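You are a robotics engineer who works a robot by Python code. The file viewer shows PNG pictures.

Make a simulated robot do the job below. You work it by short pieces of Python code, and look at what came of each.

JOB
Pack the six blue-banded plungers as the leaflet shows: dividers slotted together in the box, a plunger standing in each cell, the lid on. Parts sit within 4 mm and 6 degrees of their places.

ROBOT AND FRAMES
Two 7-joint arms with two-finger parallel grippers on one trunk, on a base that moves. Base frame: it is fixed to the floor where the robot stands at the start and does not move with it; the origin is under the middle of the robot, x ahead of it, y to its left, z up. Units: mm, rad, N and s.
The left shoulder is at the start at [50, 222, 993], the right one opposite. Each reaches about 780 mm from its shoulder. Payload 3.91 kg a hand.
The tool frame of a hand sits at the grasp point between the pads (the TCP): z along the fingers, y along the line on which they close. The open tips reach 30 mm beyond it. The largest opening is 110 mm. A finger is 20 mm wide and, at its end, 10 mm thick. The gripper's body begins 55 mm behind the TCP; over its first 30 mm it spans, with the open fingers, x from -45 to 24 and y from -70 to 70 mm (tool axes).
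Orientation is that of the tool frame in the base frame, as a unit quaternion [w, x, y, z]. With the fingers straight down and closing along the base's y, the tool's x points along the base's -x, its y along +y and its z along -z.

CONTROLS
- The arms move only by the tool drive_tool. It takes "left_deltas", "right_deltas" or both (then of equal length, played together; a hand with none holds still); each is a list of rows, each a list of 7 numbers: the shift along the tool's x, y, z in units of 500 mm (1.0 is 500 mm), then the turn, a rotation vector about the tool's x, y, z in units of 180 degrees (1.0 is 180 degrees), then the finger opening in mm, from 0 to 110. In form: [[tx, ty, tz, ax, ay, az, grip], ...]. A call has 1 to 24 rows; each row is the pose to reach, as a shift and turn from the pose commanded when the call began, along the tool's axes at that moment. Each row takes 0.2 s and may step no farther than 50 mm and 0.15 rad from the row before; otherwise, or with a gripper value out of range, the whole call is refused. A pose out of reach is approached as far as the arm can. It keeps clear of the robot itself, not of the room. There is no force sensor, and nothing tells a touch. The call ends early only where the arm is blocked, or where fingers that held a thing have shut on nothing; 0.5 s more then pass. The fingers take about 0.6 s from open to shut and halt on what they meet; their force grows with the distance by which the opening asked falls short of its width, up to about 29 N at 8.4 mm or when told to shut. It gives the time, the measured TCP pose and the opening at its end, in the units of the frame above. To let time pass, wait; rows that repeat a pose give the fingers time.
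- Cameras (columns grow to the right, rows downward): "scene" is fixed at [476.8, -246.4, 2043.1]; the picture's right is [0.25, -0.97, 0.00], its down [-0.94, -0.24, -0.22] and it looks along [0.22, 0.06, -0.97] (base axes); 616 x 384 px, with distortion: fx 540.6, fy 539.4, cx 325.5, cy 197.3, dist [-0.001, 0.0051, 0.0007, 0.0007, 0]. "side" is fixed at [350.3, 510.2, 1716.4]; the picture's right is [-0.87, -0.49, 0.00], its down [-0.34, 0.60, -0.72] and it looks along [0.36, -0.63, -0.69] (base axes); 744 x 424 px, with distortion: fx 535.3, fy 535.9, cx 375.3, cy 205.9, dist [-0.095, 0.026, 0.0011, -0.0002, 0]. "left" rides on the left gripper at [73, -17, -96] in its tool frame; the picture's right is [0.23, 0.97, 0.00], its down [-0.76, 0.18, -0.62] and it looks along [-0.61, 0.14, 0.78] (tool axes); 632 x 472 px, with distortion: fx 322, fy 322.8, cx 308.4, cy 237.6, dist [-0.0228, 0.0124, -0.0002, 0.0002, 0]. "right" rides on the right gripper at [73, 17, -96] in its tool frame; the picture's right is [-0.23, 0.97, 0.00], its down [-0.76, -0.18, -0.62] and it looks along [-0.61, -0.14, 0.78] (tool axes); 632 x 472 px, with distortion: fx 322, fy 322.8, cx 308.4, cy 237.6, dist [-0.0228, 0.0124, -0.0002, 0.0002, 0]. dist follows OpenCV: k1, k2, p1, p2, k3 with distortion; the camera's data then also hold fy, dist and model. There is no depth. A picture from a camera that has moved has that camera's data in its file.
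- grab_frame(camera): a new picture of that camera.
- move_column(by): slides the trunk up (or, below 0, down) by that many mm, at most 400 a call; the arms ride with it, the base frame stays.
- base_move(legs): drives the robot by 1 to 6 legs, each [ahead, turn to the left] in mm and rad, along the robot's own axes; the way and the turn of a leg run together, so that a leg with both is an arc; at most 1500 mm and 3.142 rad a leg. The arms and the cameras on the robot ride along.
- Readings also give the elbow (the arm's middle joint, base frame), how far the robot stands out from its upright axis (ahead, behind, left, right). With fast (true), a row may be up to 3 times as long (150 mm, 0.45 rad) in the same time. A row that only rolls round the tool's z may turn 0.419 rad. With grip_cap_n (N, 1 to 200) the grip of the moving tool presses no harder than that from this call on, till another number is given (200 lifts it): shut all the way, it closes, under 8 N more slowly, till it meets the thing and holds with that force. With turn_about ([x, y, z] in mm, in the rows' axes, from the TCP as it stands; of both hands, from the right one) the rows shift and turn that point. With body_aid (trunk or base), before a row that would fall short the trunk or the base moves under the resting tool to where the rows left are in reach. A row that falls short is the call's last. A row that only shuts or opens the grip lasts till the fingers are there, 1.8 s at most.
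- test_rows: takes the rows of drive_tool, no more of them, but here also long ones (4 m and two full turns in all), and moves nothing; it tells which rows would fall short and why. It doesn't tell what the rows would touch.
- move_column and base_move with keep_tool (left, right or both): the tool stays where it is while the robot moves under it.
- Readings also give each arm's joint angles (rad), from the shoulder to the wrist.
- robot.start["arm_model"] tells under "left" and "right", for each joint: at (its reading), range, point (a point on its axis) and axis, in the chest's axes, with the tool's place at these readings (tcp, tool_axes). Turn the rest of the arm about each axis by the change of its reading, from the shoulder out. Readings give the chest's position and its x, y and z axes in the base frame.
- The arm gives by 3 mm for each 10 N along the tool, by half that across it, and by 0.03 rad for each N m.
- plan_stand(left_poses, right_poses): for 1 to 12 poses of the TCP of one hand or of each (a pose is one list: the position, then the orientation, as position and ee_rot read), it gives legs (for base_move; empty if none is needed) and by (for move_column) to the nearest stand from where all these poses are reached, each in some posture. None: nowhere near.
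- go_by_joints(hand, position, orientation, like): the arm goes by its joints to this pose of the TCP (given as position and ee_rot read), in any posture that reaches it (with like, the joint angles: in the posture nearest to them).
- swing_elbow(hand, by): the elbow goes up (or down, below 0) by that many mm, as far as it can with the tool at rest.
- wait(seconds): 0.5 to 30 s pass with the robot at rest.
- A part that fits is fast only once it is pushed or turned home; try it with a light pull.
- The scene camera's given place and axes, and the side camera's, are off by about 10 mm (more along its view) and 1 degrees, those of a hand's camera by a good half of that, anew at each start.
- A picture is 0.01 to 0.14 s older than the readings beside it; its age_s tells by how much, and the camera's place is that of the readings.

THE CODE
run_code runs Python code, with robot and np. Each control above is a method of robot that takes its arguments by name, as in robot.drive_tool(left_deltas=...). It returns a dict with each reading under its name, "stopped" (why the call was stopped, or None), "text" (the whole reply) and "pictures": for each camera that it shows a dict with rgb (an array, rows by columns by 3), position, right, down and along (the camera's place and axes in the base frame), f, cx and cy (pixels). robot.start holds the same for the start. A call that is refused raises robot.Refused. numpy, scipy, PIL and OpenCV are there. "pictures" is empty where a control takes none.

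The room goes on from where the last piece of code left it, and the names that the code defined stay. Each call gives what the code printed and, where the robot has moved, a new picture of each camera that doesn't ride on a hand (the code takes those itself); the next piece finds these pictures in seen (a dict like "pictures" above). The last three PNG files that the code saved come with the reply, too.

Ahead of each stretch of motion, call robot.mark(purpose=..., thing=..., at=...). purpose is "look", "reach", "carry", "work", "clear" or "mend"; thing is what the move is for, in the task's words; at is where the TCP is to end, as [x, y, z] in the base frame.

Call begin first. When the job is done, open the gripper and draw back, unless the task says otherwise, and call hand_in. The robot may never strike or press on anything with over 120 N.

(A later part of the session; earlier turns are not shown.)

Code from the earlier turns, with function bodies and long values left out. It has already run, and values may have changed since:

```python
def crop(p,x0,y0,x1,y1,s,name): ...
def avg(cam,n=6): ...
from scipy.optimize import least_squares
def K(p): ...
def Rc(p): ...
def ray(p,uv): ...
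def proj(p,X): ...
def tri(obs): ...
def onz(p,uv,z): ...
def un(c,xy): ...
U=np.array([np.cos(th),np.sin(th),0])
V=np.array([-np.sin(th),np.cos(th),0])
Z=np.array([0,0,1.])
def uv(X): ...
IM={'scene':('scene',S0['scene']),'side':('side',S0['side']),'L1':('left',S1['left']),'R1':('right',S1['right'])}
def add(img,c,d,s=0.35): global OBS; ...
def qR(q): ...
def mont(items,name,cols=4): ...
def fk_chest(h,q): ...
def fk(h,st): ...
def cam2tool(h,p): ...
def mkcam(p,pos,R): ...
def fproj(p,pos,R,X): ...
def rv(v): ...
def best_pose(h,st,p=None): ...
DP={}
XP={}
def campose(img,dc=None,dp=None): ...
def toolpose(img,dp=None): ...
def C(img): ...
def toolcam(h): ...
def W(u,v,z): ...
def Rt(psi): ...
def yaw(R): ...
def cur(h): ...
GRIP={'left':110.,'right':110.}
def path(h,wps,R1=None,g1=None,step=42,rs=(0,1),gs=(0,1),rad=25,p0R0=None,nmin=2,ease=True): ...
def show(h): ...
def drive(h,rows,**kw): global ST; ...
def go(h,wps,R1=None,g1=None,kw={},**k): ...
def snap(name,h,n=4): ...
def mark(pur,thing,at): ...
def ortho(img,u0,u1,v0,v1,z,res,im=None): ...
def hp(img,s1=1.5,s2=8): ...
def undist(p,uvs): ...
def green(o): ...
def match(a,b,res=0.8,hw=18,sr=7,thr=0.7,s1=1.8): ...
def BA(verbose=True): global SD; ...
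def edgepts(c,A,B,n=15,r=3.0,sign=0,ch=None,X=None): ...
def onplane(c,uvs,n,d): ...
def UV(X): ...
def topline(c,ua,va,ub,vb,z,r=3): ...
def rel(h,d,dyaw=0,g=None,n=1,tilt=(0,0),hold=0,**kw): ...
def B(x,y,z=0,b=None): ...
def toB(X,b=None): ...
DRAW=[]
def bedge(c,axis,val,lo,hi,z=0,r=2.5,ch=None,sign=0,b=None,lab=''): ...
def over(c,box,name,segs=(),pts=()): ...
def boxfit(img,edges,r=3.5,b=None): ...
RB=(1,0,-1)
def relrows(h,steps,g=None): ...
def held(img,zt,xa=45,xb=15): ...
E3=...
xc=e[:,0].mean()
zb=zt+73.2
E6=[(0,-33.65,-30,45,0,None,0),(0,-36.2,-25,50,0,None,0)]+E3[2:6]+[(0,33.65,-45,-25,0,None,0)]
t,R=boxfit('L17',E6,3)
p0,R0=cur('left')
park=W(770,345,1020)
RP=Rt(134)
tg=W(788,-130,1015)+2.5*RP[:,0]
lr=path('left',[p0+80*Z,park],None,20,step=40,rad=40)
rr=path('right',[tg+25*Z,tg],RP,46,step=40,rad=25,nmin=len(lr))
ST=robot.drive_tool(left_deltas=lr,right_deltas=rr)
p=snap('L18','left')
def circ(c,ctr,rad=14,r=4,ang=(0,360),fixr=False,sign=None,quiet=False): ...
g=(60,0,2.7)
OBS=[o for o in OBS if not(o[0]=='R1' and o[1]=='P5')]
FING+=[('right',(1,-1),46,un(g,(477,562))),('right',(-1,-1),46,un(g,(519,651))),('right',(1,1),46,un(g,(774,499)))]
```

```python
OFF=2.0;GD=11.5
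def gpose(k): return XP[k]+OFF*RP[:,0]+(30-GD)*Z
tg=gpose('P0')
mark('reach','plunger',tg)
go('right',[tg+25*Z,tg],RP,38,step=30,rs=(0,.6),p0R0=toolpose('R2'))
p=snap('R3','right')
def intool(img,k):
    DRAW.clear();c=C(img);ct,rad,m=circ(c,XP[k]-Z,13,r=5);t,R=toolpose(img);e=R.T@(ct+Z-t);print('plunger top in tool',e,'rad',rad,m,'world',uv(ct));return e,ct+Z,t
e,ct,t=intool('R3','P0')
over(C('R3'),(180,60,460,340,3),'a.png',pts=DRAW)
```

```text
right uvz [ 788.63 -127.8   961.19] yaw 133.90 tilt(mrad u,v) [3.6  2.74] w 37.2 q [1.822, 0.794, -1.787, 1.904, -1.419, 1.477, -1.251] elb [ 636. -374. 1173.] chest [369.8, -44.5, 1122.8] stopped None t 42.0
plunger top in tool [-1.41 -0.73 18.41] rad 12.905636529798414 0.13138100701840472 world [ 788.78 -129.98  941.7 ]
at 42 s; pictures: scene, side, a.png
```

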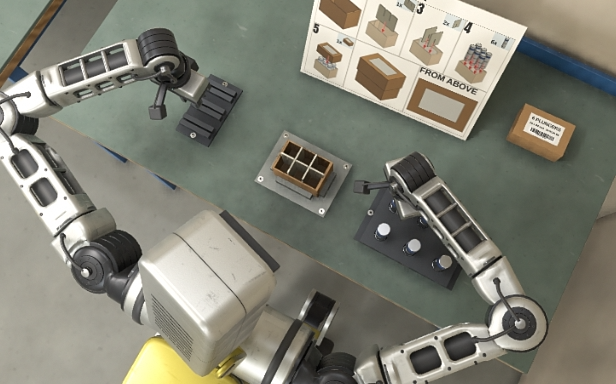

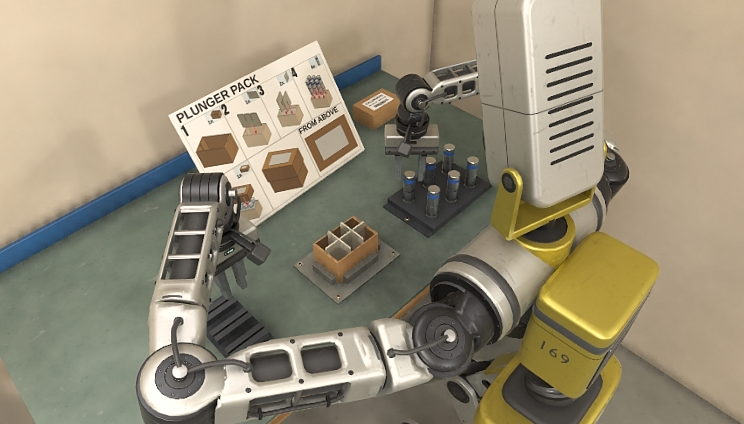

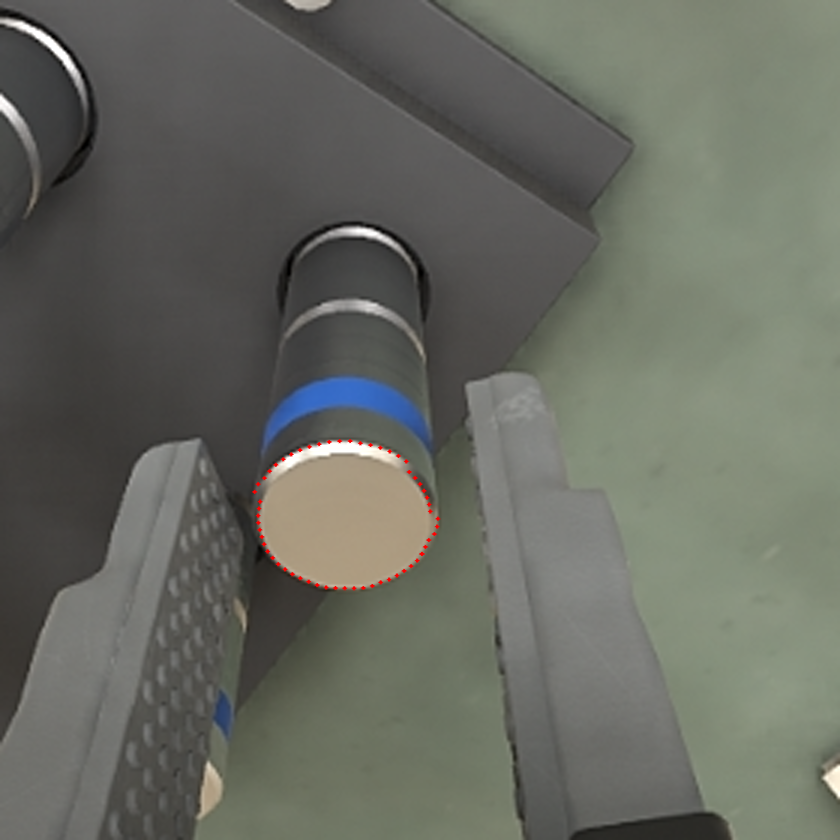

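```python
def grip_close(e):
    d=uv(RP[:,1]*e[1]*0.7);rel('right',(d[0],d[1],0),0,g=0,hold=1)
grip_close(e)
assert 21<ST['right_width']<28
CX,CY=17.6,34.7
def cellpose(ix,iy,e,zb): return B(ix*CX,iy*CY,zb+88+e[2])-RP[:,0]*e[0]
tg=cellpose(1,-1,e,22)
mark('carry','plunger',cellpose(1,-1,e,-61.5))
p0,_=cur('right')
go('right',[p0+112*Z,tg+25*Z,tg],RP,step=38,rad=45)
p=snap('R4','right')
def heldp(img,e):
    tc=toolcam('right');tc['rgb']=IM[img][1]['rgb'];ct,rad,m=circ(tc,[e[0],0,e[2]+1],13,r=4);print('held top',ct,rad,m);return ct
DRAW.clear();heldp('R4',e)
t,R=toolpose('R4');print(toB([t+R@[e[0],0,e[2]+88]]))
def rect(a,b_,z=0,b=None): return [B(x*a,y*b_,z,b) for x,y in[(1,1),(1,0),(1,-1),(0,-1),(-1,-1),(-1,0),(-1,1),(0,1),(1,1)]]
def ring(t,R,c0,r=13): return [t+R@(np.array(c0)+[r*np.cos(a),r*np.sin(a),0]) for a in np.linspace(0,2*np.pi,40)]
over(C('R4'),(130,0,450,300,4),'a.png',segs=[rect(33.65,50.6),rect(36.2,56.15),ring(t,R,[e[0],0,e[2]+87])],pts=DRAW)
crop(avg('side'),290,130,420,290,6,'b.png')
```

```text
right uvz [ 787.67 -129.33  961.32] yaw 133.87 tilt(mrad u,v) [3.48 4.04] w 25.6 q [1.822, 0.798, -1.787, 1.908, -1.419, 1.477, -1.25] elb [ 636. -374. 1175.] chest [369.9, -44.6, 1122.8] stopped None t 43.2
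right uvz [ 782.39   56.84 1049.49] yaw 134.44 tilt(mrad u,v) [ 0.93 -0.5 ] w 25.6 q [1.962, 0.211, -1.669, 1.552, -1.189, 1.567, -1.023] elb [ 694. -221. 1236.] chest [370.0, -44.5, 1122.8] stopped None t 45.6
held top [-1.53  0.26 19.41] 12.934233387216787 0.14515775160935362
[[ 16.49 -33.9   23.55]]
at 46 s; pictures: scene, side, a.png, b.png
```

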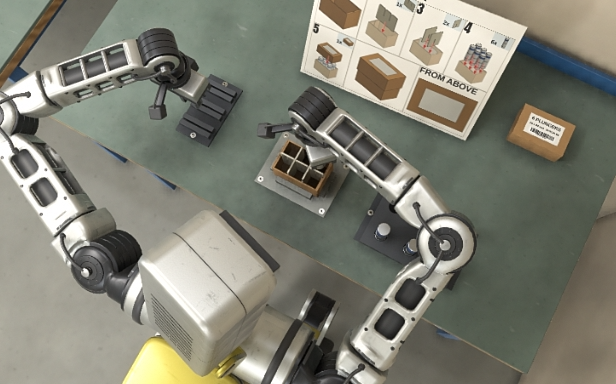

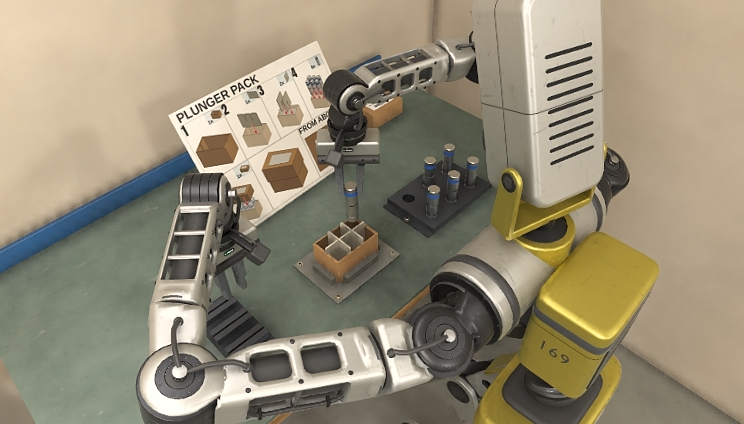

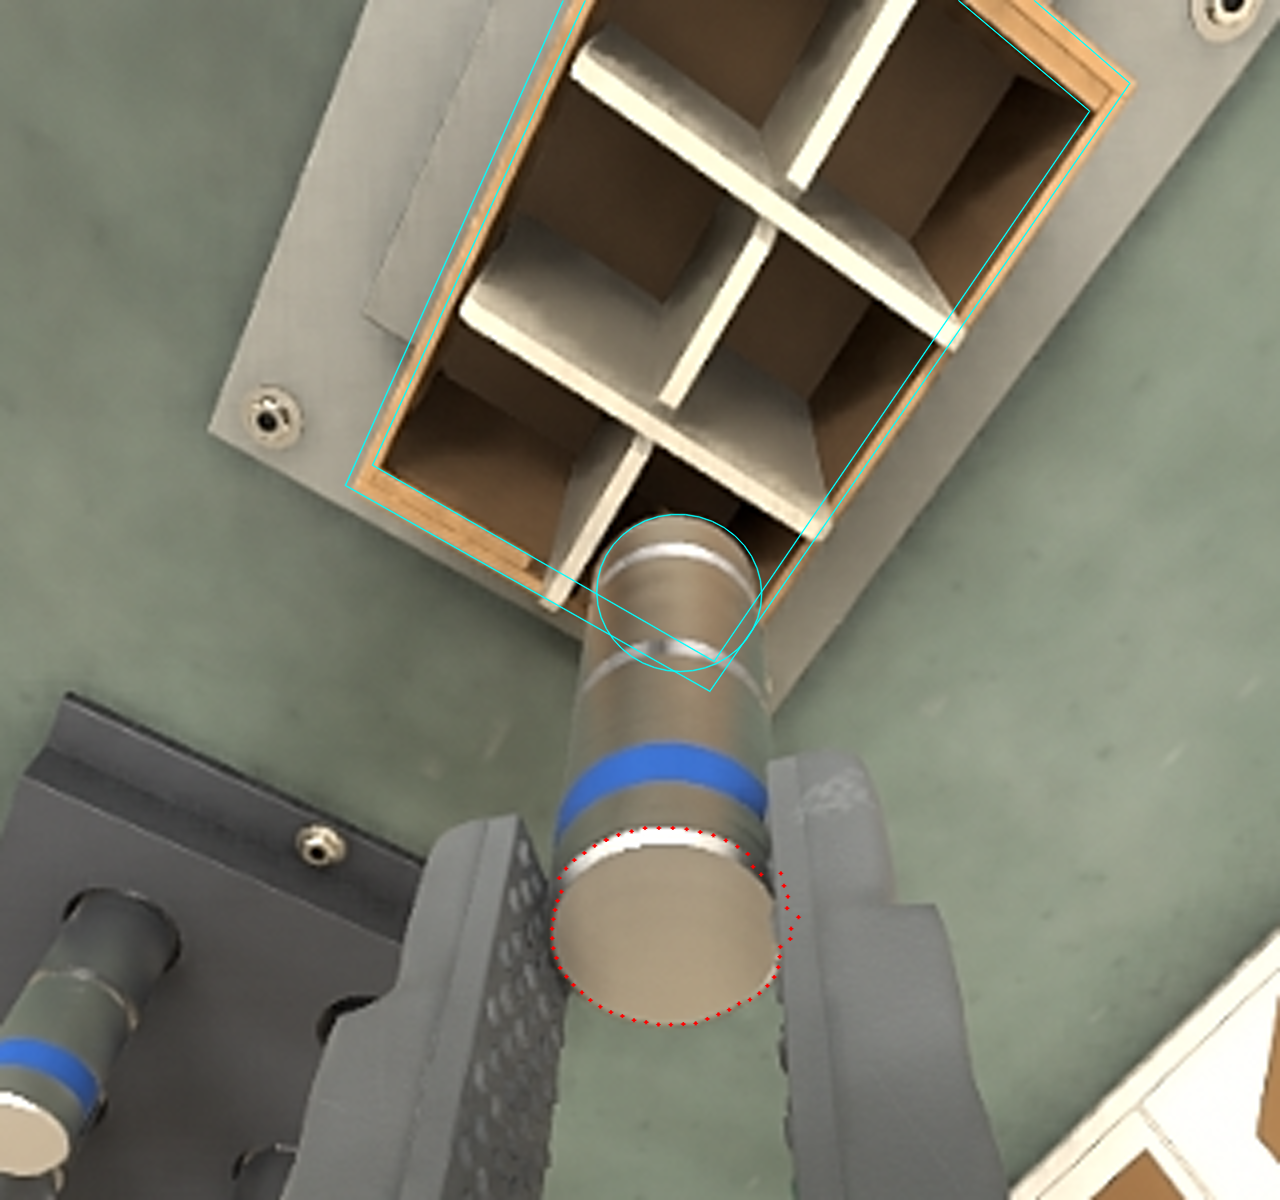

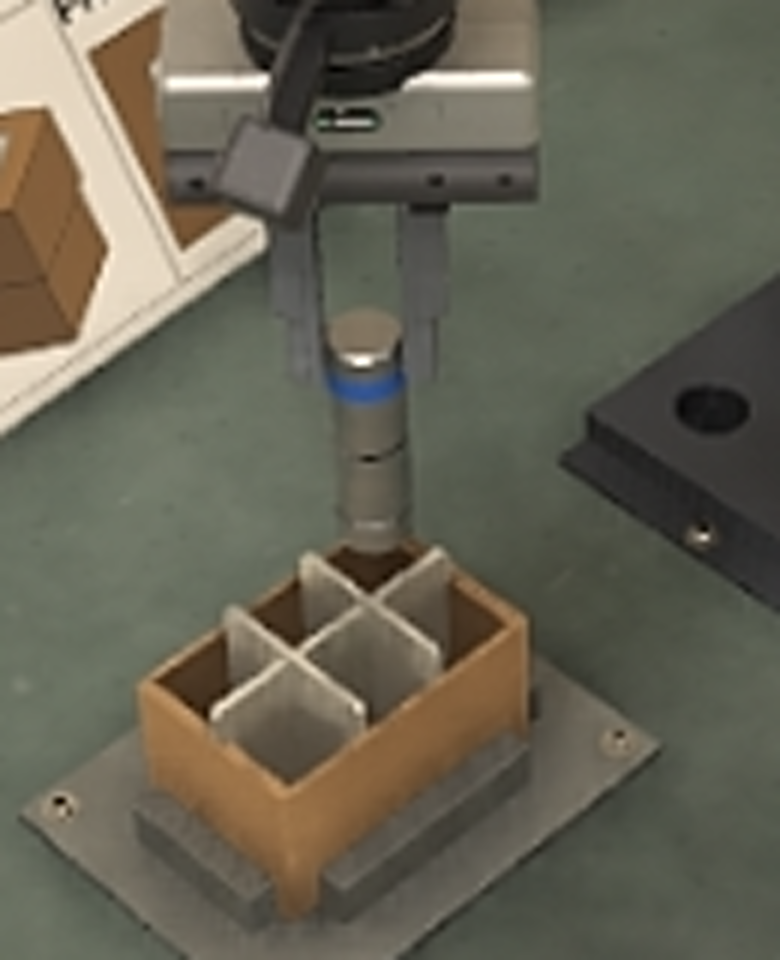

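```python
g=(130,0,4)
add('R4',g,{'sNR':(268,421),'pNR':(209,430),'ps':(317,849)},0.4)
for b in['scene','side','L1']: match('R4',b)
E7=[(0,-33.65,-45,20,0,None,0),(0,-36.2,-50,20,0,RB,0),(1,-50.6,-30,-10,0,None,0),(1,-56.15,-33,-10,0,RB,0),(0,33.65,25,48,0,None,0),(0,36.2,25,53,0,RB,0),(0,33.65,-12,8,0,None,0),(1,56.15,26,35,0,RB,0)]
t,R=boxfit('R4',E7,2.5)
def lower(t,R,e,ix,iy):
    bt=toB([t+R@[e[0],0.2,e[2]+88]])[0];d=uv(B(ix*CX,iy*CY,-62.3)-B(*bt));print('bottom',bt,'move',d)
    H=-d[2];zs=[4,12,26,44,62,H-11,H-4,H]
    drive('right',relrows('right',[((d[0],d[1],-z),) for z in zs]))
lower(t,R,e,1,-1)
p=snap('R5','right');DRAW.clear();heldp('R5',e)
t,R=toolpose('R5');print(toB([t+R@[e[0],0,e[2]+88]]))
over(C('R5'),(100,0,520,340,3),'a.png',segs=[rect(33.65,50.6),rect(36.2,56.15)],pts=DRAW)
```

```text
R4 scene 60 mean diff [-0.58 -0.41  0.  ] sd [0.26 0.29 0.  ]
R4 side 56 mean diff [-0.47 -0.47  0.  ] sd [0.34 0.44 0.  ]
R4 L1 58 mean diff [-0.52 -0.46  0.  ] sd [0.36 0.47 0.  ]
corr [-1.18  0.19  0.    0.    0.   -1.3 ] edge res [-0.08, 0.02, 0.05, -0.28, 0.09, -0.03, 0.11, 0.34]
tcp in box [ 14.15 -32.96 129.96] yaw rel 135.41 tilt [ 1.39 -0.78]
bottom [ 15.44 -33.88  23.55] move [  2.15  -0.86 -85.85]
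right uvz [784.3   54.71 965.04] yaw 134.44 tilt(mrad u,v) [0.36 1.95] w 25.6 q [1.822, 0.218, -1.765, 1.621, -1.33, 1.422, -0.983] elb [ 707. -220. 1196.] chest [369.7, -44.4, 1122.9] stopped None t 47.6
held top [-1.51  0.15 19.41] 12.906826095460094 0.15022287938922751
[[ 18.13 -35.73 -60.95]]
at 48 s; pictures: scene, side, a.png
```

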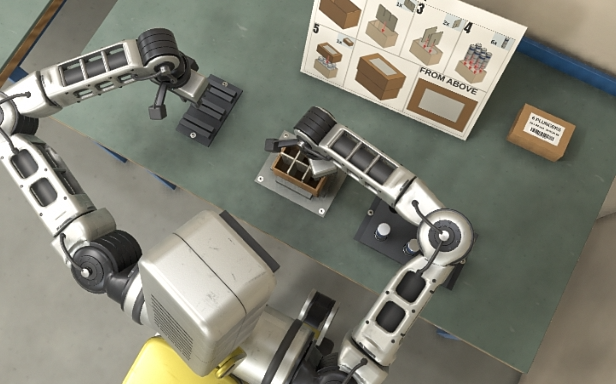

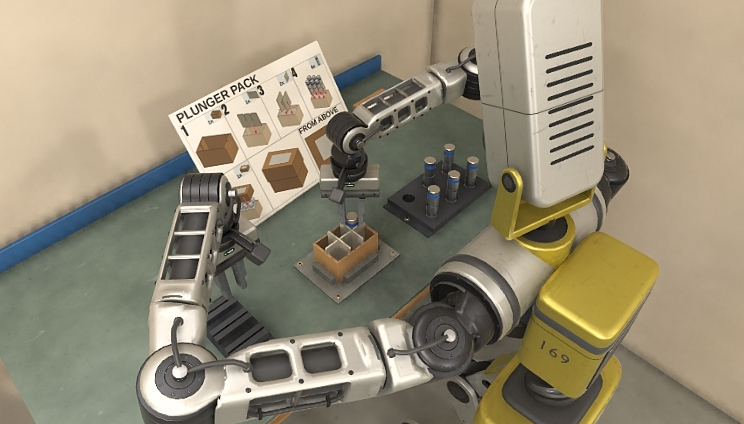

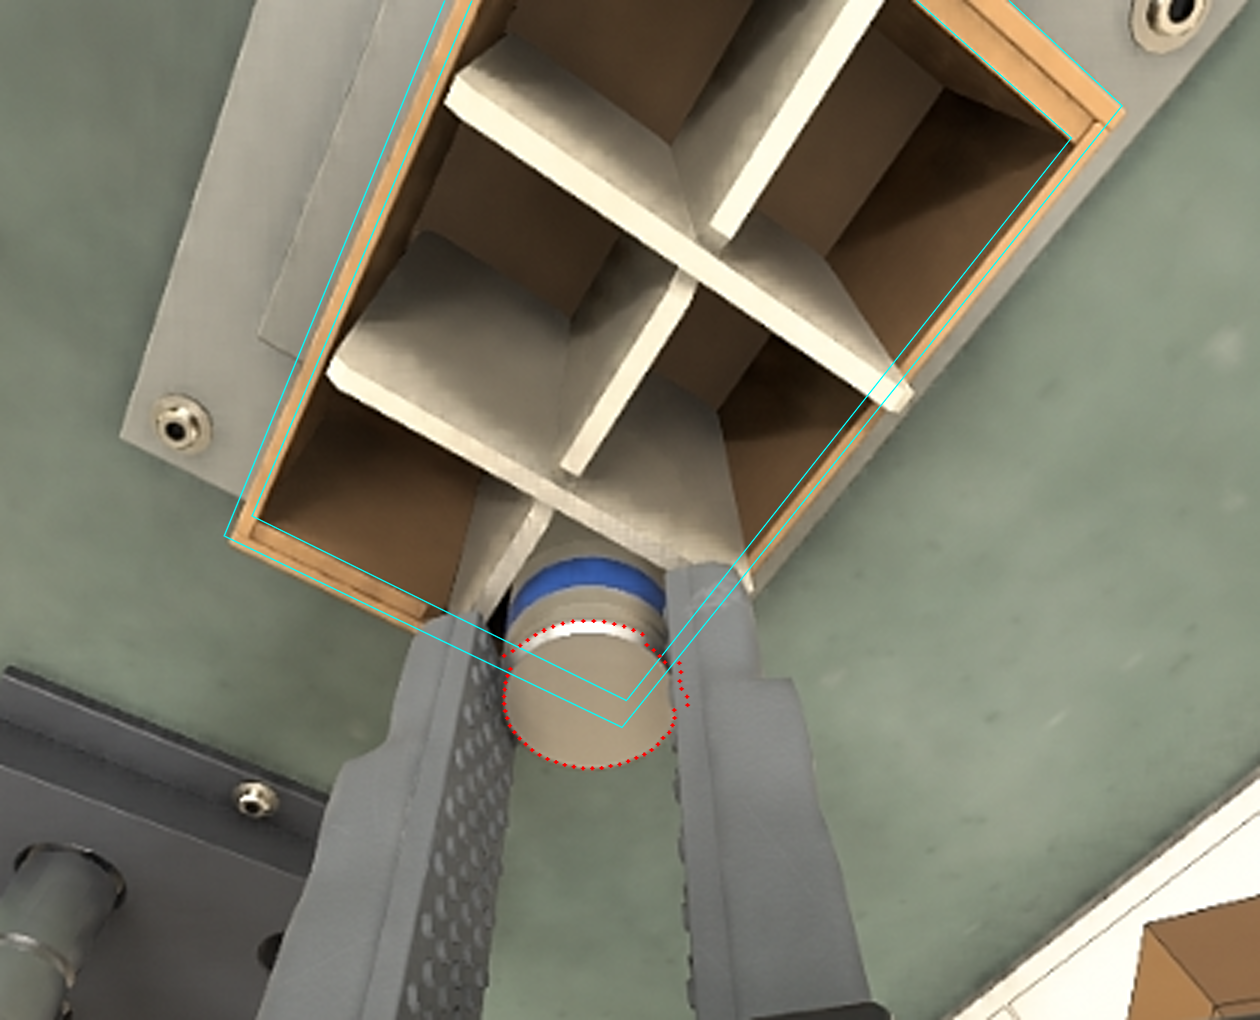

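```python
g=(100,0,3)
add('R5',g,{'sNR':(174,429),'pNR':(120,437),'ps':(252,806)},0.4)
for b in['scene','R4']: match('R5',b)
DPsave={k:DP[k].copy() for k in DP};DP['R4']=np.zeros(6)
BA(False)
for k in['P%d'%i for i in range(6)]+['bFL','iFR']: print(k,uv(XP[k]))
t,R=boxfit('R5',E7,3.5);print(toB([t+R@[e[0],0,e[2]+88]]))
NI=[5]
def nsnap():
    NI[0]+=1;n='R%d'%NI[0];snap(n,'right');return n
def release_and_reach(k):
    p0,_=cur('right')
    mark('clear','plunger',p0+40*Z)
    drive('right',relrows('right',[((0,0,0),)],34))
    tg=gpose(k)+0.6*Z
    mark('reach','plunger',tg)
    go('right',[p0+52*Z,tg+52*Z,tg],RP,40,step=40,rad=26,gs=(.2,.6))
    n=nsnap();e,ct,t=intool(n,k)
    over(C(n),(180,60,460,340,2),'a.png',pts=DRAW);return e
e=release_and_reach('P3')
```

```text
R5 scene 44 mean diff [-0.45  0.16  0.  ] sd [0.22 0.27 0.  ]
R5 R4 44 mean diff [-1.07  0.41  0.  ] sd [0.18 0.21 0.  ]
scene [ -7.34   4.76   0.47  14.29   9.2  -15.32] +- [1.42 1.2  0.95 0.91 1.19 0.81]
side [-4.16 -3.33 -0.98  3.49 -4.06  1.94] +- [0.95 0.77 0.95 0.59 0.71 0.86]
left [-3.25  5.09  4.61 -2.45  4.28  0.53] +- [0.21 0.15 0.31 0.6  0.7  0.95]
right [ 5.38  6.53  7.58 -4.96 -4.89  3.19] +- [0.23 0.19 0.32 0.85 0.86 0.99]
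L1 [ 0.03 -0.11  0.11  0.09  0.09 -0.9 ]
L18 [ 0.4   0.04  0.05 -0.37 -0.12  0.33]
L2 [-0.09  0.47 -0.35  0.34  1.25  0.33]
L3 [ 0.16 -0.23  0.22  0.52 -0.06 -0.45]
L4 [-0.49 -0.18 -0.38 -0.23 -0.42  0.31]
L5 [-0.15  0.31  0.05 -0.54  0.15 -0.17]
R1 [ 0.69 -0.06  0.16  0.68 -0.23 -0.61]
R2 [-0.05  0.11  0.1  -1.02 -0.17 -0.02]
R4 [-0.35 -0.54  0.12  0.76  0.34 -0.25]
R5 [-0.05  0.17 -0.12 -0.16  0.28  0.5 ]
  big R1 leafBR [-0.1   0.79]
  big scene iNR [-1.05  0.04]
rms 0.6523783523801507 fw [  9.81   1.11 850.17] fing [-0.31  0.62 -0.75  0.77  0.12  0.31 -0.02  0.25  0.63 -0.41 -0.2  -0.97  0.26 -1.71 -0.32 -0.27  0.2  -0.17  0.07 -0.17  0.19 -1.46  0.42 -0.02
 -0.03  0.84 -0.34  0.52]
P0 [ 788.78 -129.9   942.66]
P1 [ 787.53 -199.73  942.57]
P2 [ 786.28 -269.76  942.57]
P3 [ 719.05 -128.82  942.61]
P4 [ 717.76 -198.78  942.64]
P5 [ 716.41 -268.78  942.65]
bFL [804.3  145.82 919.6 ]
iFR [800.41  38.77 919.54]
corr [-0.81  0.7  -0.12 -0.16  0.28 -0.  ] edge res [-0.13, 0.03, 0.06, -0.46, 0.12, -0.0, 0.14, 0.23]
tcp in box [ 16.13 -34.55  45.34] yaw rel 135.46 tilt [0.11 2.31]
[[ 17.14 -35.29 -61.07]]
right uvz [784.17  54.99 963.07] yaw 134.39 tilt(mrad u,v) [-0.54  2.92] w 34.4 q [1.817, 0.22, -1.766, 1.621, -1.333, 1.419, -0.983] elb [ 708. -221. 1190.] chest [369.8, -44.5, 1122.8] stopped None t 48.7
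right uvz [ 718.23 -125.82  962.03] yaw 133.94 tilt(mrad u,v) [ 3.55 -4.98] w 39.6 q [1.89, 0.883, -1.82, 2.19, -1.412, 1.459, -1.061] elb [ 614. -396. 1180.] chest [369.8, -44.4, 1122.7] stopped None t 51.0
plunger top in tool [-2.73 -1.21 19.37] rad 12.92149210389981 0.10756499647985329 world [ 719.02 -128.72  941.61]
at 51 s; pictures: scene, side, a.png
```

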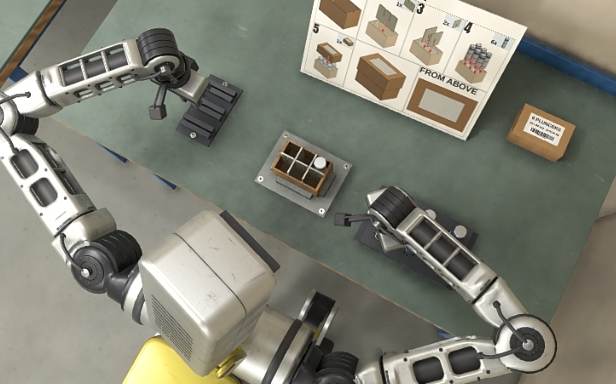

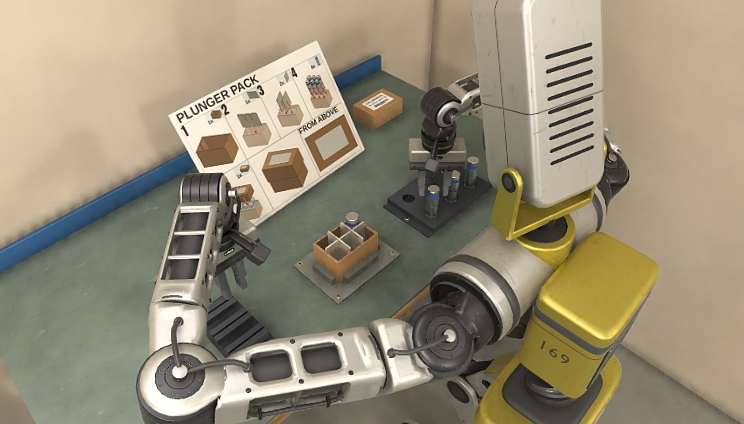

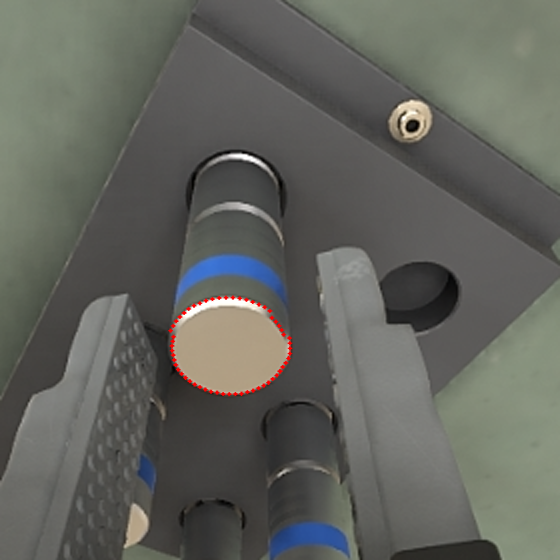

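```python
def grip_close(e):
    d=uv(RP[:,1]*e[1]*0.6);dz=float(np.clip(18.5-e[2],-1.5,1.5));rel('right',(d[0],d[1],dz),0,g=0);return dz
def carry(k,e,ix,iy,edges):
    grip_close(e);assert 21<ST['right_width']<28
    p0,_=cur('right');e=e.copy();e[2]=p0[2]-XP[k][2]
    tg=cellpose(ix,iy,e,28)+1.0*U
    mark('carry','plunger',cellpose(ix,iy,e,-61.3))
    go('right',[p0+114*Z,tg+22*Z,tg],RP,step=38,rad=42)
    n=nsnap();t,R=boxfit(n,edges,2.8)
    ct=heldp(n,e);e[0]=ct[0]
    print('bottom',toB([t+R@[e[0],0.2,e[2]+88]]),'cell',ix*CX,iy*CY)
    over(C(n),(130,0,480,300,3),'a.png',segs=[ring(t,R,[e[0],0.2,e[2]+87])],pts=DRAW)
    return t,R,e
E8=[(0,-33.65,-45,5,0,None,0),(0,-36.2,-50,5,0,RB,0),(1,-50.6,-30,-15,0,None,0),(1,-56.15,-33,-15,0,RB,0),(0,33.65,25,48,0,None,0),(0,36.2,25,53,0,RB,0),(1,56.15,-5,35,0,RB,0),(1,50.6,10,30,0,None,0)]
t,R,e=carry('P3',e,1,0,E8)
```

```text
right uvz [ 717.92 -126.3   961.42] yaw 134.00 tilt(mrad u,v) [ 5.91 -3.39] w 25.5 q [1.89, 0.888, -1.82, 2.197, -1.415, 1.457, -1.059] elb [ 611. -395. 1183.] chest [369.9, -44.5, 1122.7] stopped None t 51.7
right uvz [ 782.43   90.86 1054.56] yaw 133.99 tilt(mrad u,v) [-6.38  0.63] w 25.5 q [1.977, 0.091, -1.682, 1.431, -1.154, 1.562, -1.021] elb [ 696. -183. 1240.] chest [368.4, -45.0, 1124.0] stopped None t 54.2
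corr [-0.19 -0.47  0.    0.    0.    0.22] edge res [-0.06, -0.03, -0.48, -1.0, 0.12, 0.05, 0.27, -0.03]
tcp in box [ 14.97   1.04 135.03] yaw rel 134.99 tilt [-6.8   0.11]
held top [-2.68  0.58 19.82] 12.931801915815099 0.19997232404725018
bottom [[16.27 -0.71 28.2 ]] cell 17.6 0.0
at 54 s; pictures: scene, side, a.png
```

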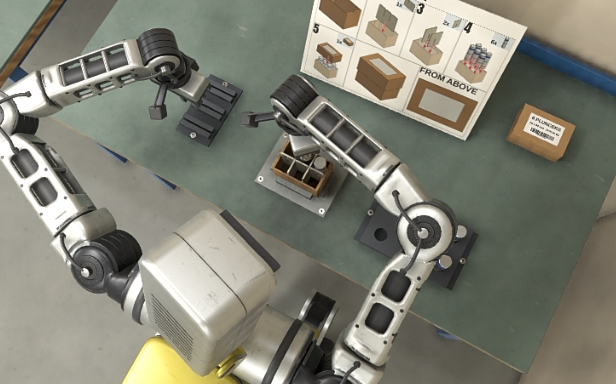

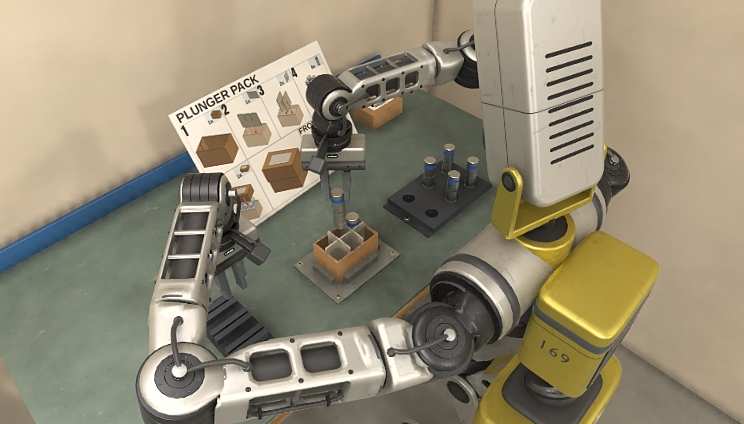

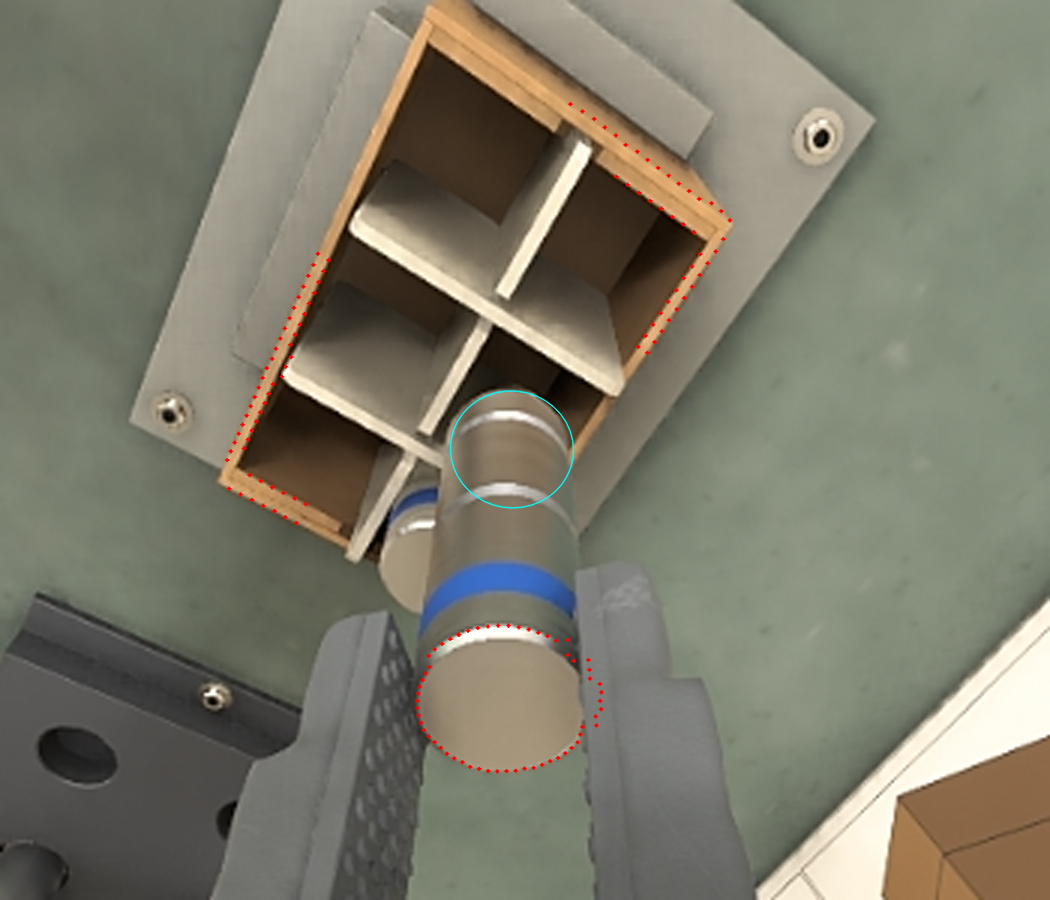

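```python
def lower(t,R,e,ix,iy):
    tl=uv(R[:,2])[:2]*1000
    top=toB([t+R@[e[0],0.2,e[2]]])[0];d=uv(B(ix*CX,iy*CY,-61.6+88)-B(*top));print('move',d)
    assert np.hypot(d[0],d[1])<5
    H=-d[2];zs=[5,14,29,47,65,H-11,H-4,H]
    drive('right',relrows('right',[((d[0],d[1],-z),0,(-tl[1]*.7,tl[0]*.7)) for z in zs]))
    n=nsnap();DRAW.clear();ct=heldp(n,e);t,R=toolpose(n);bt=toB([t+R@[e[0],0,e[2]+88]])[0];print('bottom now',bt)
    over(C(n),(100,0,520,340,2.2),'b.png',pts=DRAW)
    return abs(ct[0]-e[0])<0.8 and bt[2]<-59.8
ok=lower(t,R,e,1,0)
if ok: e=release_and_reach('P1')
```

```text
move [  0.74   0.7  -89.8 ]
right uvz [785.08  90.14 965.9 ] yaw 133.89 tilt(mrad u,v) [0.9  3.32] w 25.5 q [1.834, 0.098, -1.784, 1.513, -1.295, 1.401, -0.97] elb [ 710. -184. 1199.] chest [368.2, -45.0, 1124.1] stopped None t 56.1
held top [-2.64  0.32 19.82] 12.873840287354291 0.23115574148217632
bottom now [ 19.59  -0.82 -60.53]
right uvz [784.46  91.16 965.11] yaw 133.91 tilt(mrad u,v) [0.19 3.21] w 34.4 q [1.833, 0.099, -1.785, 1.515, -1.295, 1.4, -0.97] elb [ 707. -182. 1198.] chest [368.3, -45.0, 1124.0] stopped None t 56.7
right uvz [ 788.31 -197.2   962.07] yaw 133.90 tilt(mrad u,v) [ 1.7  -1.95] w 40.4 q [1.897, 0.974, -1.881, 1.915, -1.415, 1.475, -1.429] elb [ 594. -409. 1178.] chest [369.6, -44.8, 1123.9] stopped None t 59.3
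plunger top in tool [-1.98 -1.82 19.19] rad 12.957108389474856 0.09261937263776865 world [ 788.05 -200.43  941.57]
at 59 s; pictures: scene, side, b.png, a.png
```

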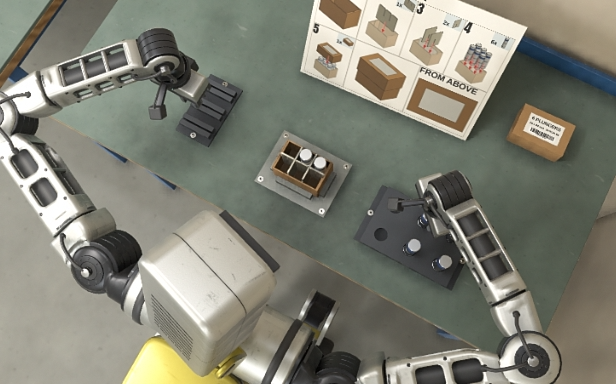

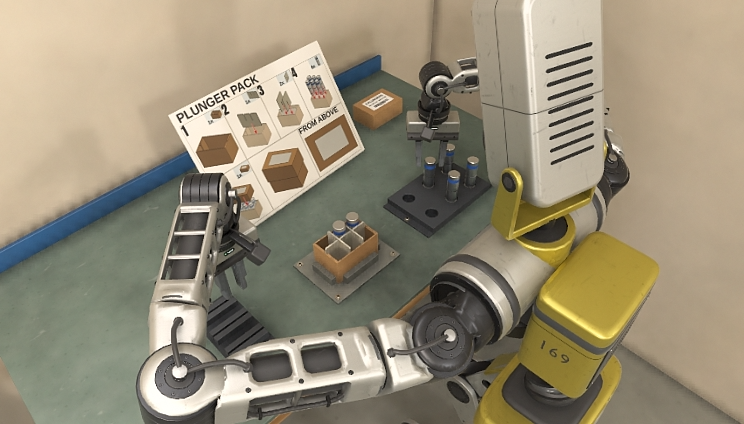

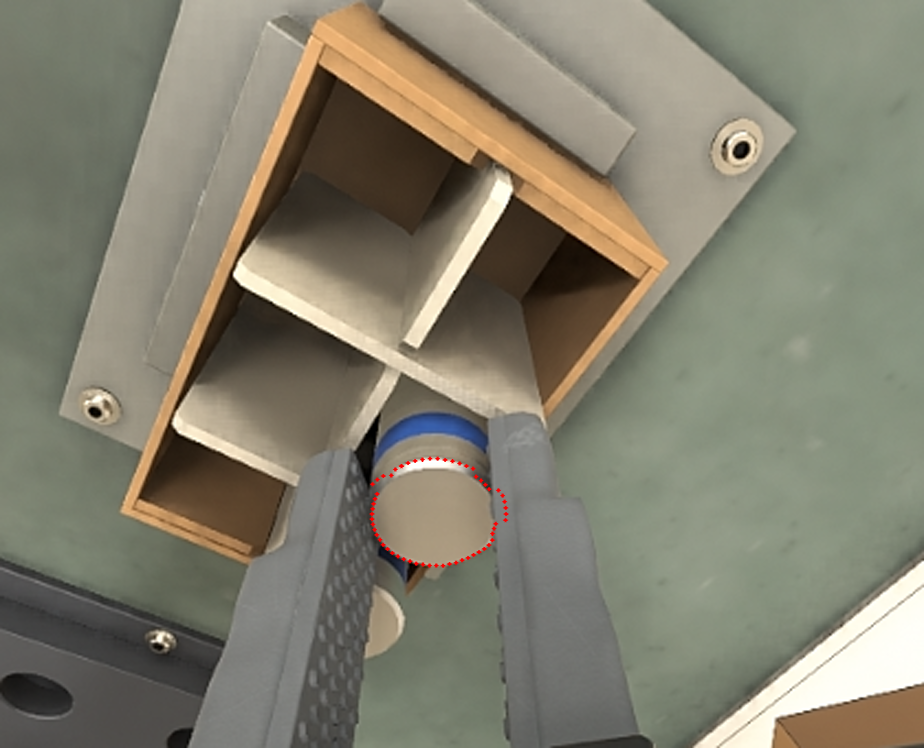

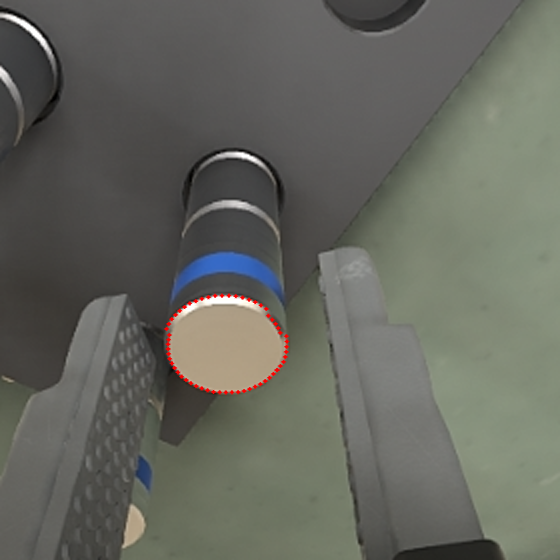

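```python
PLACED=[(1,-1),(1,0)]
def visible(img,X,lid=False):
    c=C(img);t,R=toolpose(img);o=c['position'];pp=proj(c,X);ok=(pp[:,0]>6)&(pp[:,0]<625)&(pp[:,1]>6)&(pp[:,1]<310)
    w=IM[img][1]['w']
    for i,x in enumerate(X):
        if not ok[i]:continue
        L=np.linalg.norm(o-x);P=x+np.arange(1.5,L,1.0)[:,None]*(o-x)/L;b=toB(P);q=(P-t)@R
        hit=(b[:,2]<12.5)&(((abs(b[:,0])<4)&(abs(b[:,1])<56))|((abs(abs(b[:,1])-17.3)<4)&(abs(b[:,0])<36)))
        for ix,iy in PLACED: hit|=(b[:,2]<28)&(np.hypot(b[:,0]-ix*CX,b[:,1]-iy*CY)<16)
        if w<30: hit|=(q[:,2]>17)&(q[:,2]<108)&(np.hypot(q[:,0]+2,q[:,1])<16)
        hit|=(q[:,2]<33)&(abs(q[:,0])<14)&(abs(q[:,1])>w/2-2)&(abs(q[:,1])<w/2+19)
        ok[i]=not hit.any()
    return ok
def autoedges(img):
    E=[]
    for ax,val,L,ch in[(0,33.65,48,None),(0,36.2,53,RB),(1,50.6,31,None),(1,56.15,33,RB)]:
        for sg in(1,-1):
            s=np.arange(-L,L+1,2.);ok=visible(img,np.array([B(sg*val,a) if ax==0 else B(a,sg*val) for a in s]))
            if ax==1: ok&=abs(s)>7
            d=np.diff(np.r_[0,ok.astype(int),0])
            for a,b_ in zip(np.where(d>0)[0],np.where(d<0)[0]-1):
                if s[b_]-s[a]>=8:E.append((ax,sg*val,s[a],s[b_],0,ch,0))
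    return E
t,R=boxfit('R8',autoedges('R8'),3.5);print('second plunger at',toB([t+R@[-2.64,0.2,18.8]]))
def carry(k,e,ix,iy):
    grip_close(e);assert 21<ST['right_width']<28
    p0,_=cur('right');e=e.copy();e[2]=p0[2]-XP[k][2]
    tg=cellpose(ix,iy,e,28)+1.0*U
    mark('carry','plunger',cellpose(ix,iy,e,-61.3))
    go('right',[p0+116*Z,tg+22*Z,tg],RP,step=38,rad=42)
    n=nsnap();t,R=boxfit(n,autoedges(n),2.8)
    ct=heldp(n,e);e[0]=ct[0]
    print('bottom',toB([t+R@[e[0],0.2,e[2]+88]]),'cell',ix*CX,iy*CY)
    over(C(n),(130,0,480,300,3),'a.png',segs=[ring(t,R,[e[0],0.2,e[2]+87])],pts=DRAW)
    return t,R,e
t,R,e=carry('P1',e,-1,-1)
```

```text
corr [-0.6   0.39  0.    0.    0.    0.  ] edge res [0.15, -0.09, -0.12, -0.11, 0.05, 0.0, 0.02, 0.03, 0.04, 0.09, -0.13, 0.01, 0.08, -0.87]
tcp in box [16.88  0.93 46.29] yaw rel 134.90 tilt [1.43 3.48]
second plunger at [[18.91 -0.74 27.49]]
right uvz [ 786.57 -198.06  961.86] yaw 133.91 tilt(mrad u,v) [6.21 0.83] w 25.3 q [1.897, 0.983, -1.881, 1.925, -1.419, 1.471, -1.426] elb [ 593. -414. 1176.] chest [369.5, -44.7, 1124.0] stopped None t 59.9
right uvz [ 750.1    57.49 1054.68] yaw 133.93 tilt(mrad u,v) [-4.09 -2.96] w 25.3 q [2.044, 0.225, -1.712, 1.669, -1.11, 1.506, -0.939] elb [ 685. -224. 1252.] chest [369.6, -44.7, 1124.0] stopped None t 62.6
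corr [-0.32 -0.89  0.    0.    0.   12.86] edge res [0.27, 0.86, 0.31, -0.09, 0.1, -0.4, -0.08, 0.05]
tcp in box [-17.14 -33.84 134.79] yaw rel 135.67 tilt [-4.39 -3.53]
held top [-2.64  0.07 20.29] 12.964253579545307 0.194068039110455
bottom [[-15.58 -35.93  27.5 ]] cell -17.6 -34.7
at 63 s; pictures: scene, side, a.png
```

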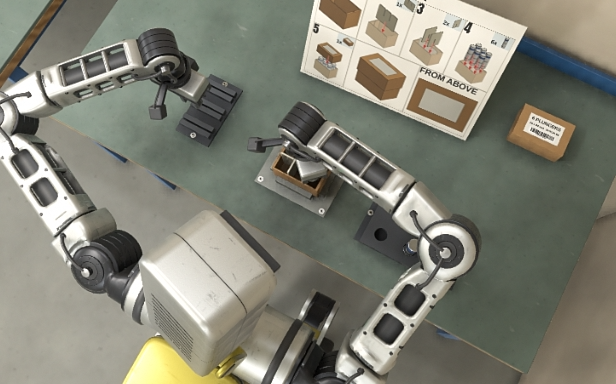

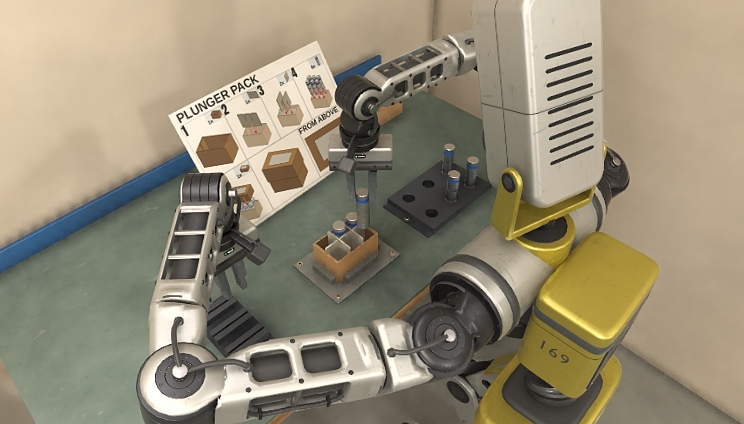

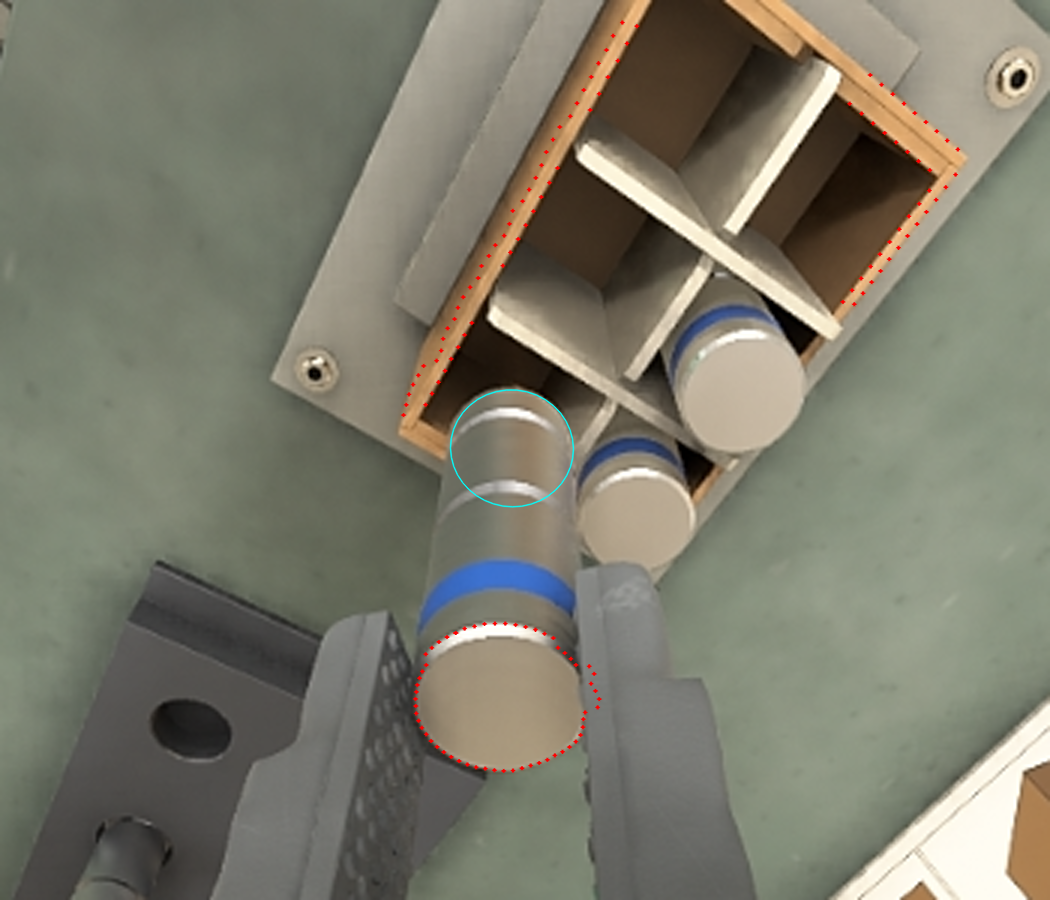

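```python
_ae=autoedges
def autoedges(img): return [x for x in _ae(img) if x[1]!=-36.2]
n='R%d'%NI[0];DP[n]=np.zeros(6);t,R=boxfit(n,autoedges(n),2.5)
def placedpos(n,which=None):
    for ix,iy in which or PLACED:
        ct,rad,m=circ(C(n),B(ix*CX,iy*CY,26),13,r=5);print((ix,iy),toB(ct)[0][:2]-[ix*CX,iy*CY],round(rad,2),round(m,2))
placedpos(n)
assert abs(DP[n][5])<8
ok=lower(t+0.4*U,R,e,-1,-1)
if ok:
    PLACED.append((-1,-1));e=release_and_reach('P4')
```

```text
corr [-0.96 -0.36  0.    0.    0.    3.52] edge res [0.14, 0.02, -0.15, -0.26, -0.0, -0.05, 0.05]
tcp in box [-17.9  -33.49 134.79] yaw rel 135.13 tilt [-4.42 -3.49]
(1, -1) [-0.71 -1.25] 12.74 0.2
(1, 0) [ 0.7  -0.71] 12.86 0.17
move [ -2.01   0.61 -89.1 ]
right uvz [746.57  55.53 965.43] yaw 133.96 tilt(mrad u,v) [-4.68 -5.72] w 25.3 q [1.916, 0.216, -1.838, 1.763, -1.262, 1.337, -0.873] elb [ 700. -222. 1217.] chest [369.4, -44.9, 1123.6] stopped None t 64.4
held top [-2.59  0.03 20.29] 12.920682672810168 0.17780993868744233
bottom now [-18.85 -37.05 -61.57]
right uvz [746.6   55.05 964.67] yaw 133.93 tilt(mrad u,v) [-5.26 -5.48] w 34.2 q [1.915, 0.218, -1.84, 1.765, -1.265, 1.333, -0.873] elb [ 700. -224. 1217.] chest [369.5, -44.8, 1123.6] stopped None t 65.0
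right uvz [ 716.9  -195.63  959.4 ] yaw 134.12 tilt(mrad u,v) [0.72 4.03] w 40.4 q [1.976, 1.122, -1.932, 2.208, -1.426, 1.471, -1.29] elb [ 556. -436. 1172.] chest [369.5, -44.8, 1123.7] stopped None t 67.5
plunger top in tool [-3.22 -1.81 16.72] rad 12.959189232001776 0.09981422616981739 world [ 717.59 -199.51  941.64]
at 67 s; pictures: scene, side, b.png, a.png
```

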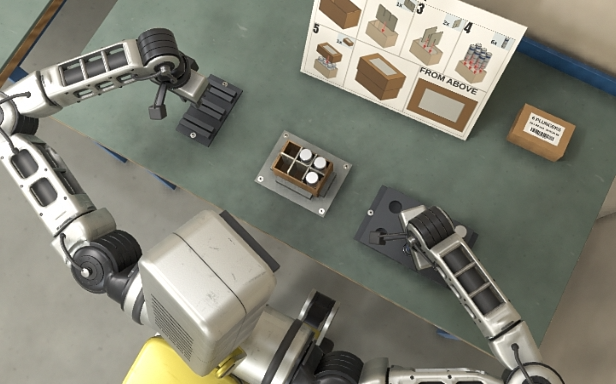

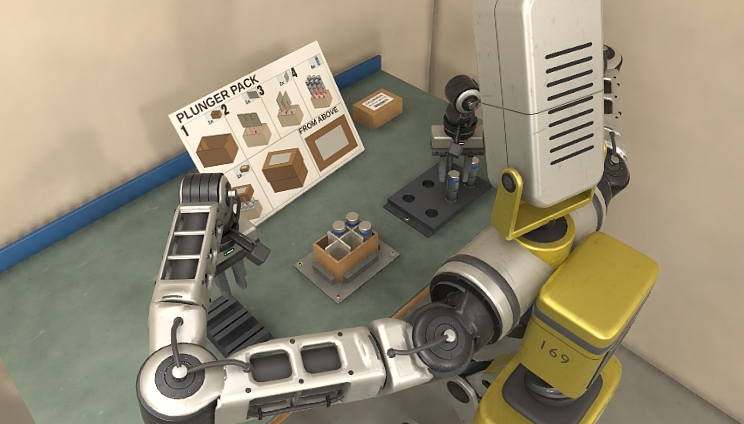

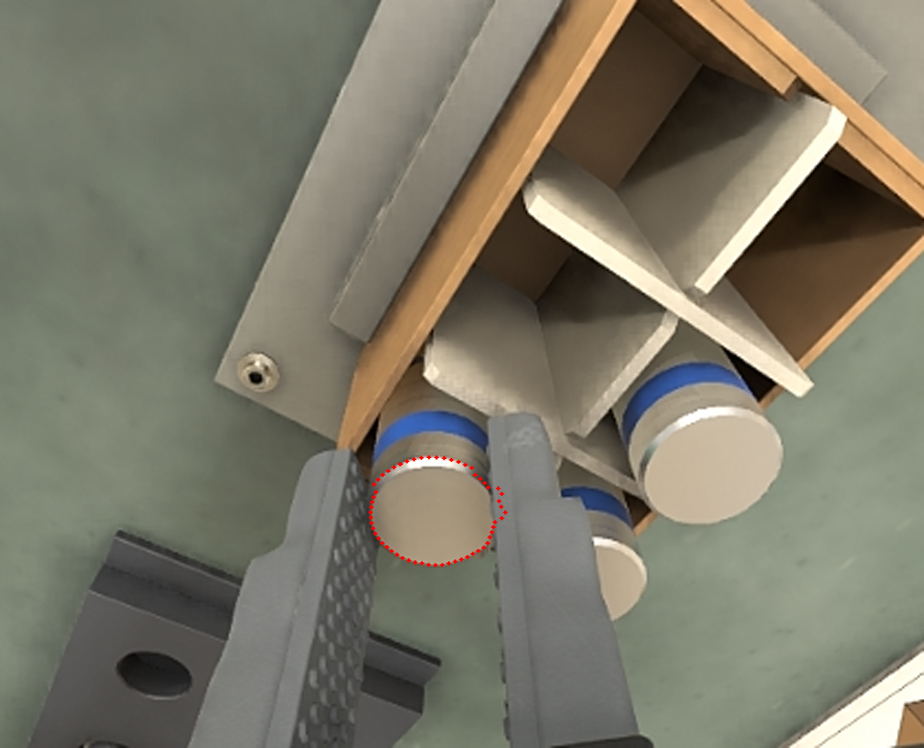

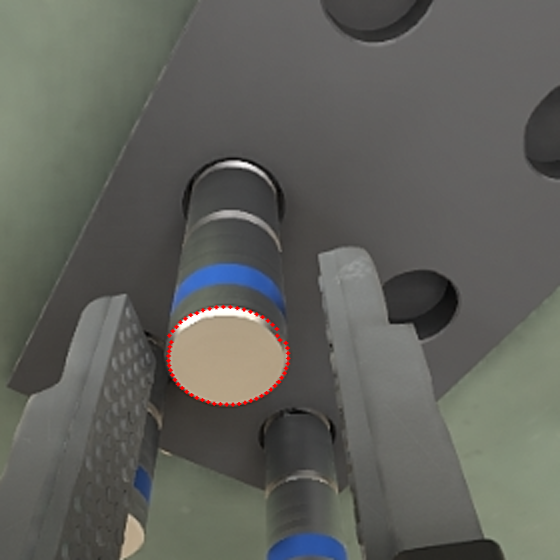

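```python
t,R,e=carry('P4',e,1,1)
placedpos('R%d'%NI[0])
```

```text
right uvz [ 716.14 -196.81  961.31] yaw 134.10 tilt(mrad u,v) [-0.4   4.01] w 25.4 q [1.979, 1.126, -1.929, 2.211, -1.421, 1.477, -1.29] elb [ 555. -438. 1174.] chest [369.6, -44.9, 1123.7] stopped None t 68.8
right uvz [ 784.25  125.26 1055.06] yaw 134.06 tilt(mrad u,v) [-0.06  4.24] w 25.4 q [2.021, -0.028, -1.742, 1.314, -1.087, 1.517, -1.045] elb [ 690. -148. 1252.] chest [369.7, -44.8, 1123.8] stopped None t 72.6
corr [-0.32  0.44  0.    0.    0.    0.57] edge res [0.28, -0.06, -0.13, 0.21, -0.08, -0.01, -0.02, 0.32]
tcp in box [ 15.4   36.26 135.16] yaw rel 135.14 tilt [0.3  3.88]
held top [-5.22  0.11 19.67] 13.274674827456606 0.2532387687487283
bottom [[19.27 33.13 28.48]] cell 17.6 34.7
(1, -1) [-1.78  1.35] 14.74 0.9
(1, 0) [1.63 0.07] 14.24 0.74
(-1, -1) [-2.61 -2.6 ] 12.97 0.08
at 73 s; pictures: scene, side, a.png
```

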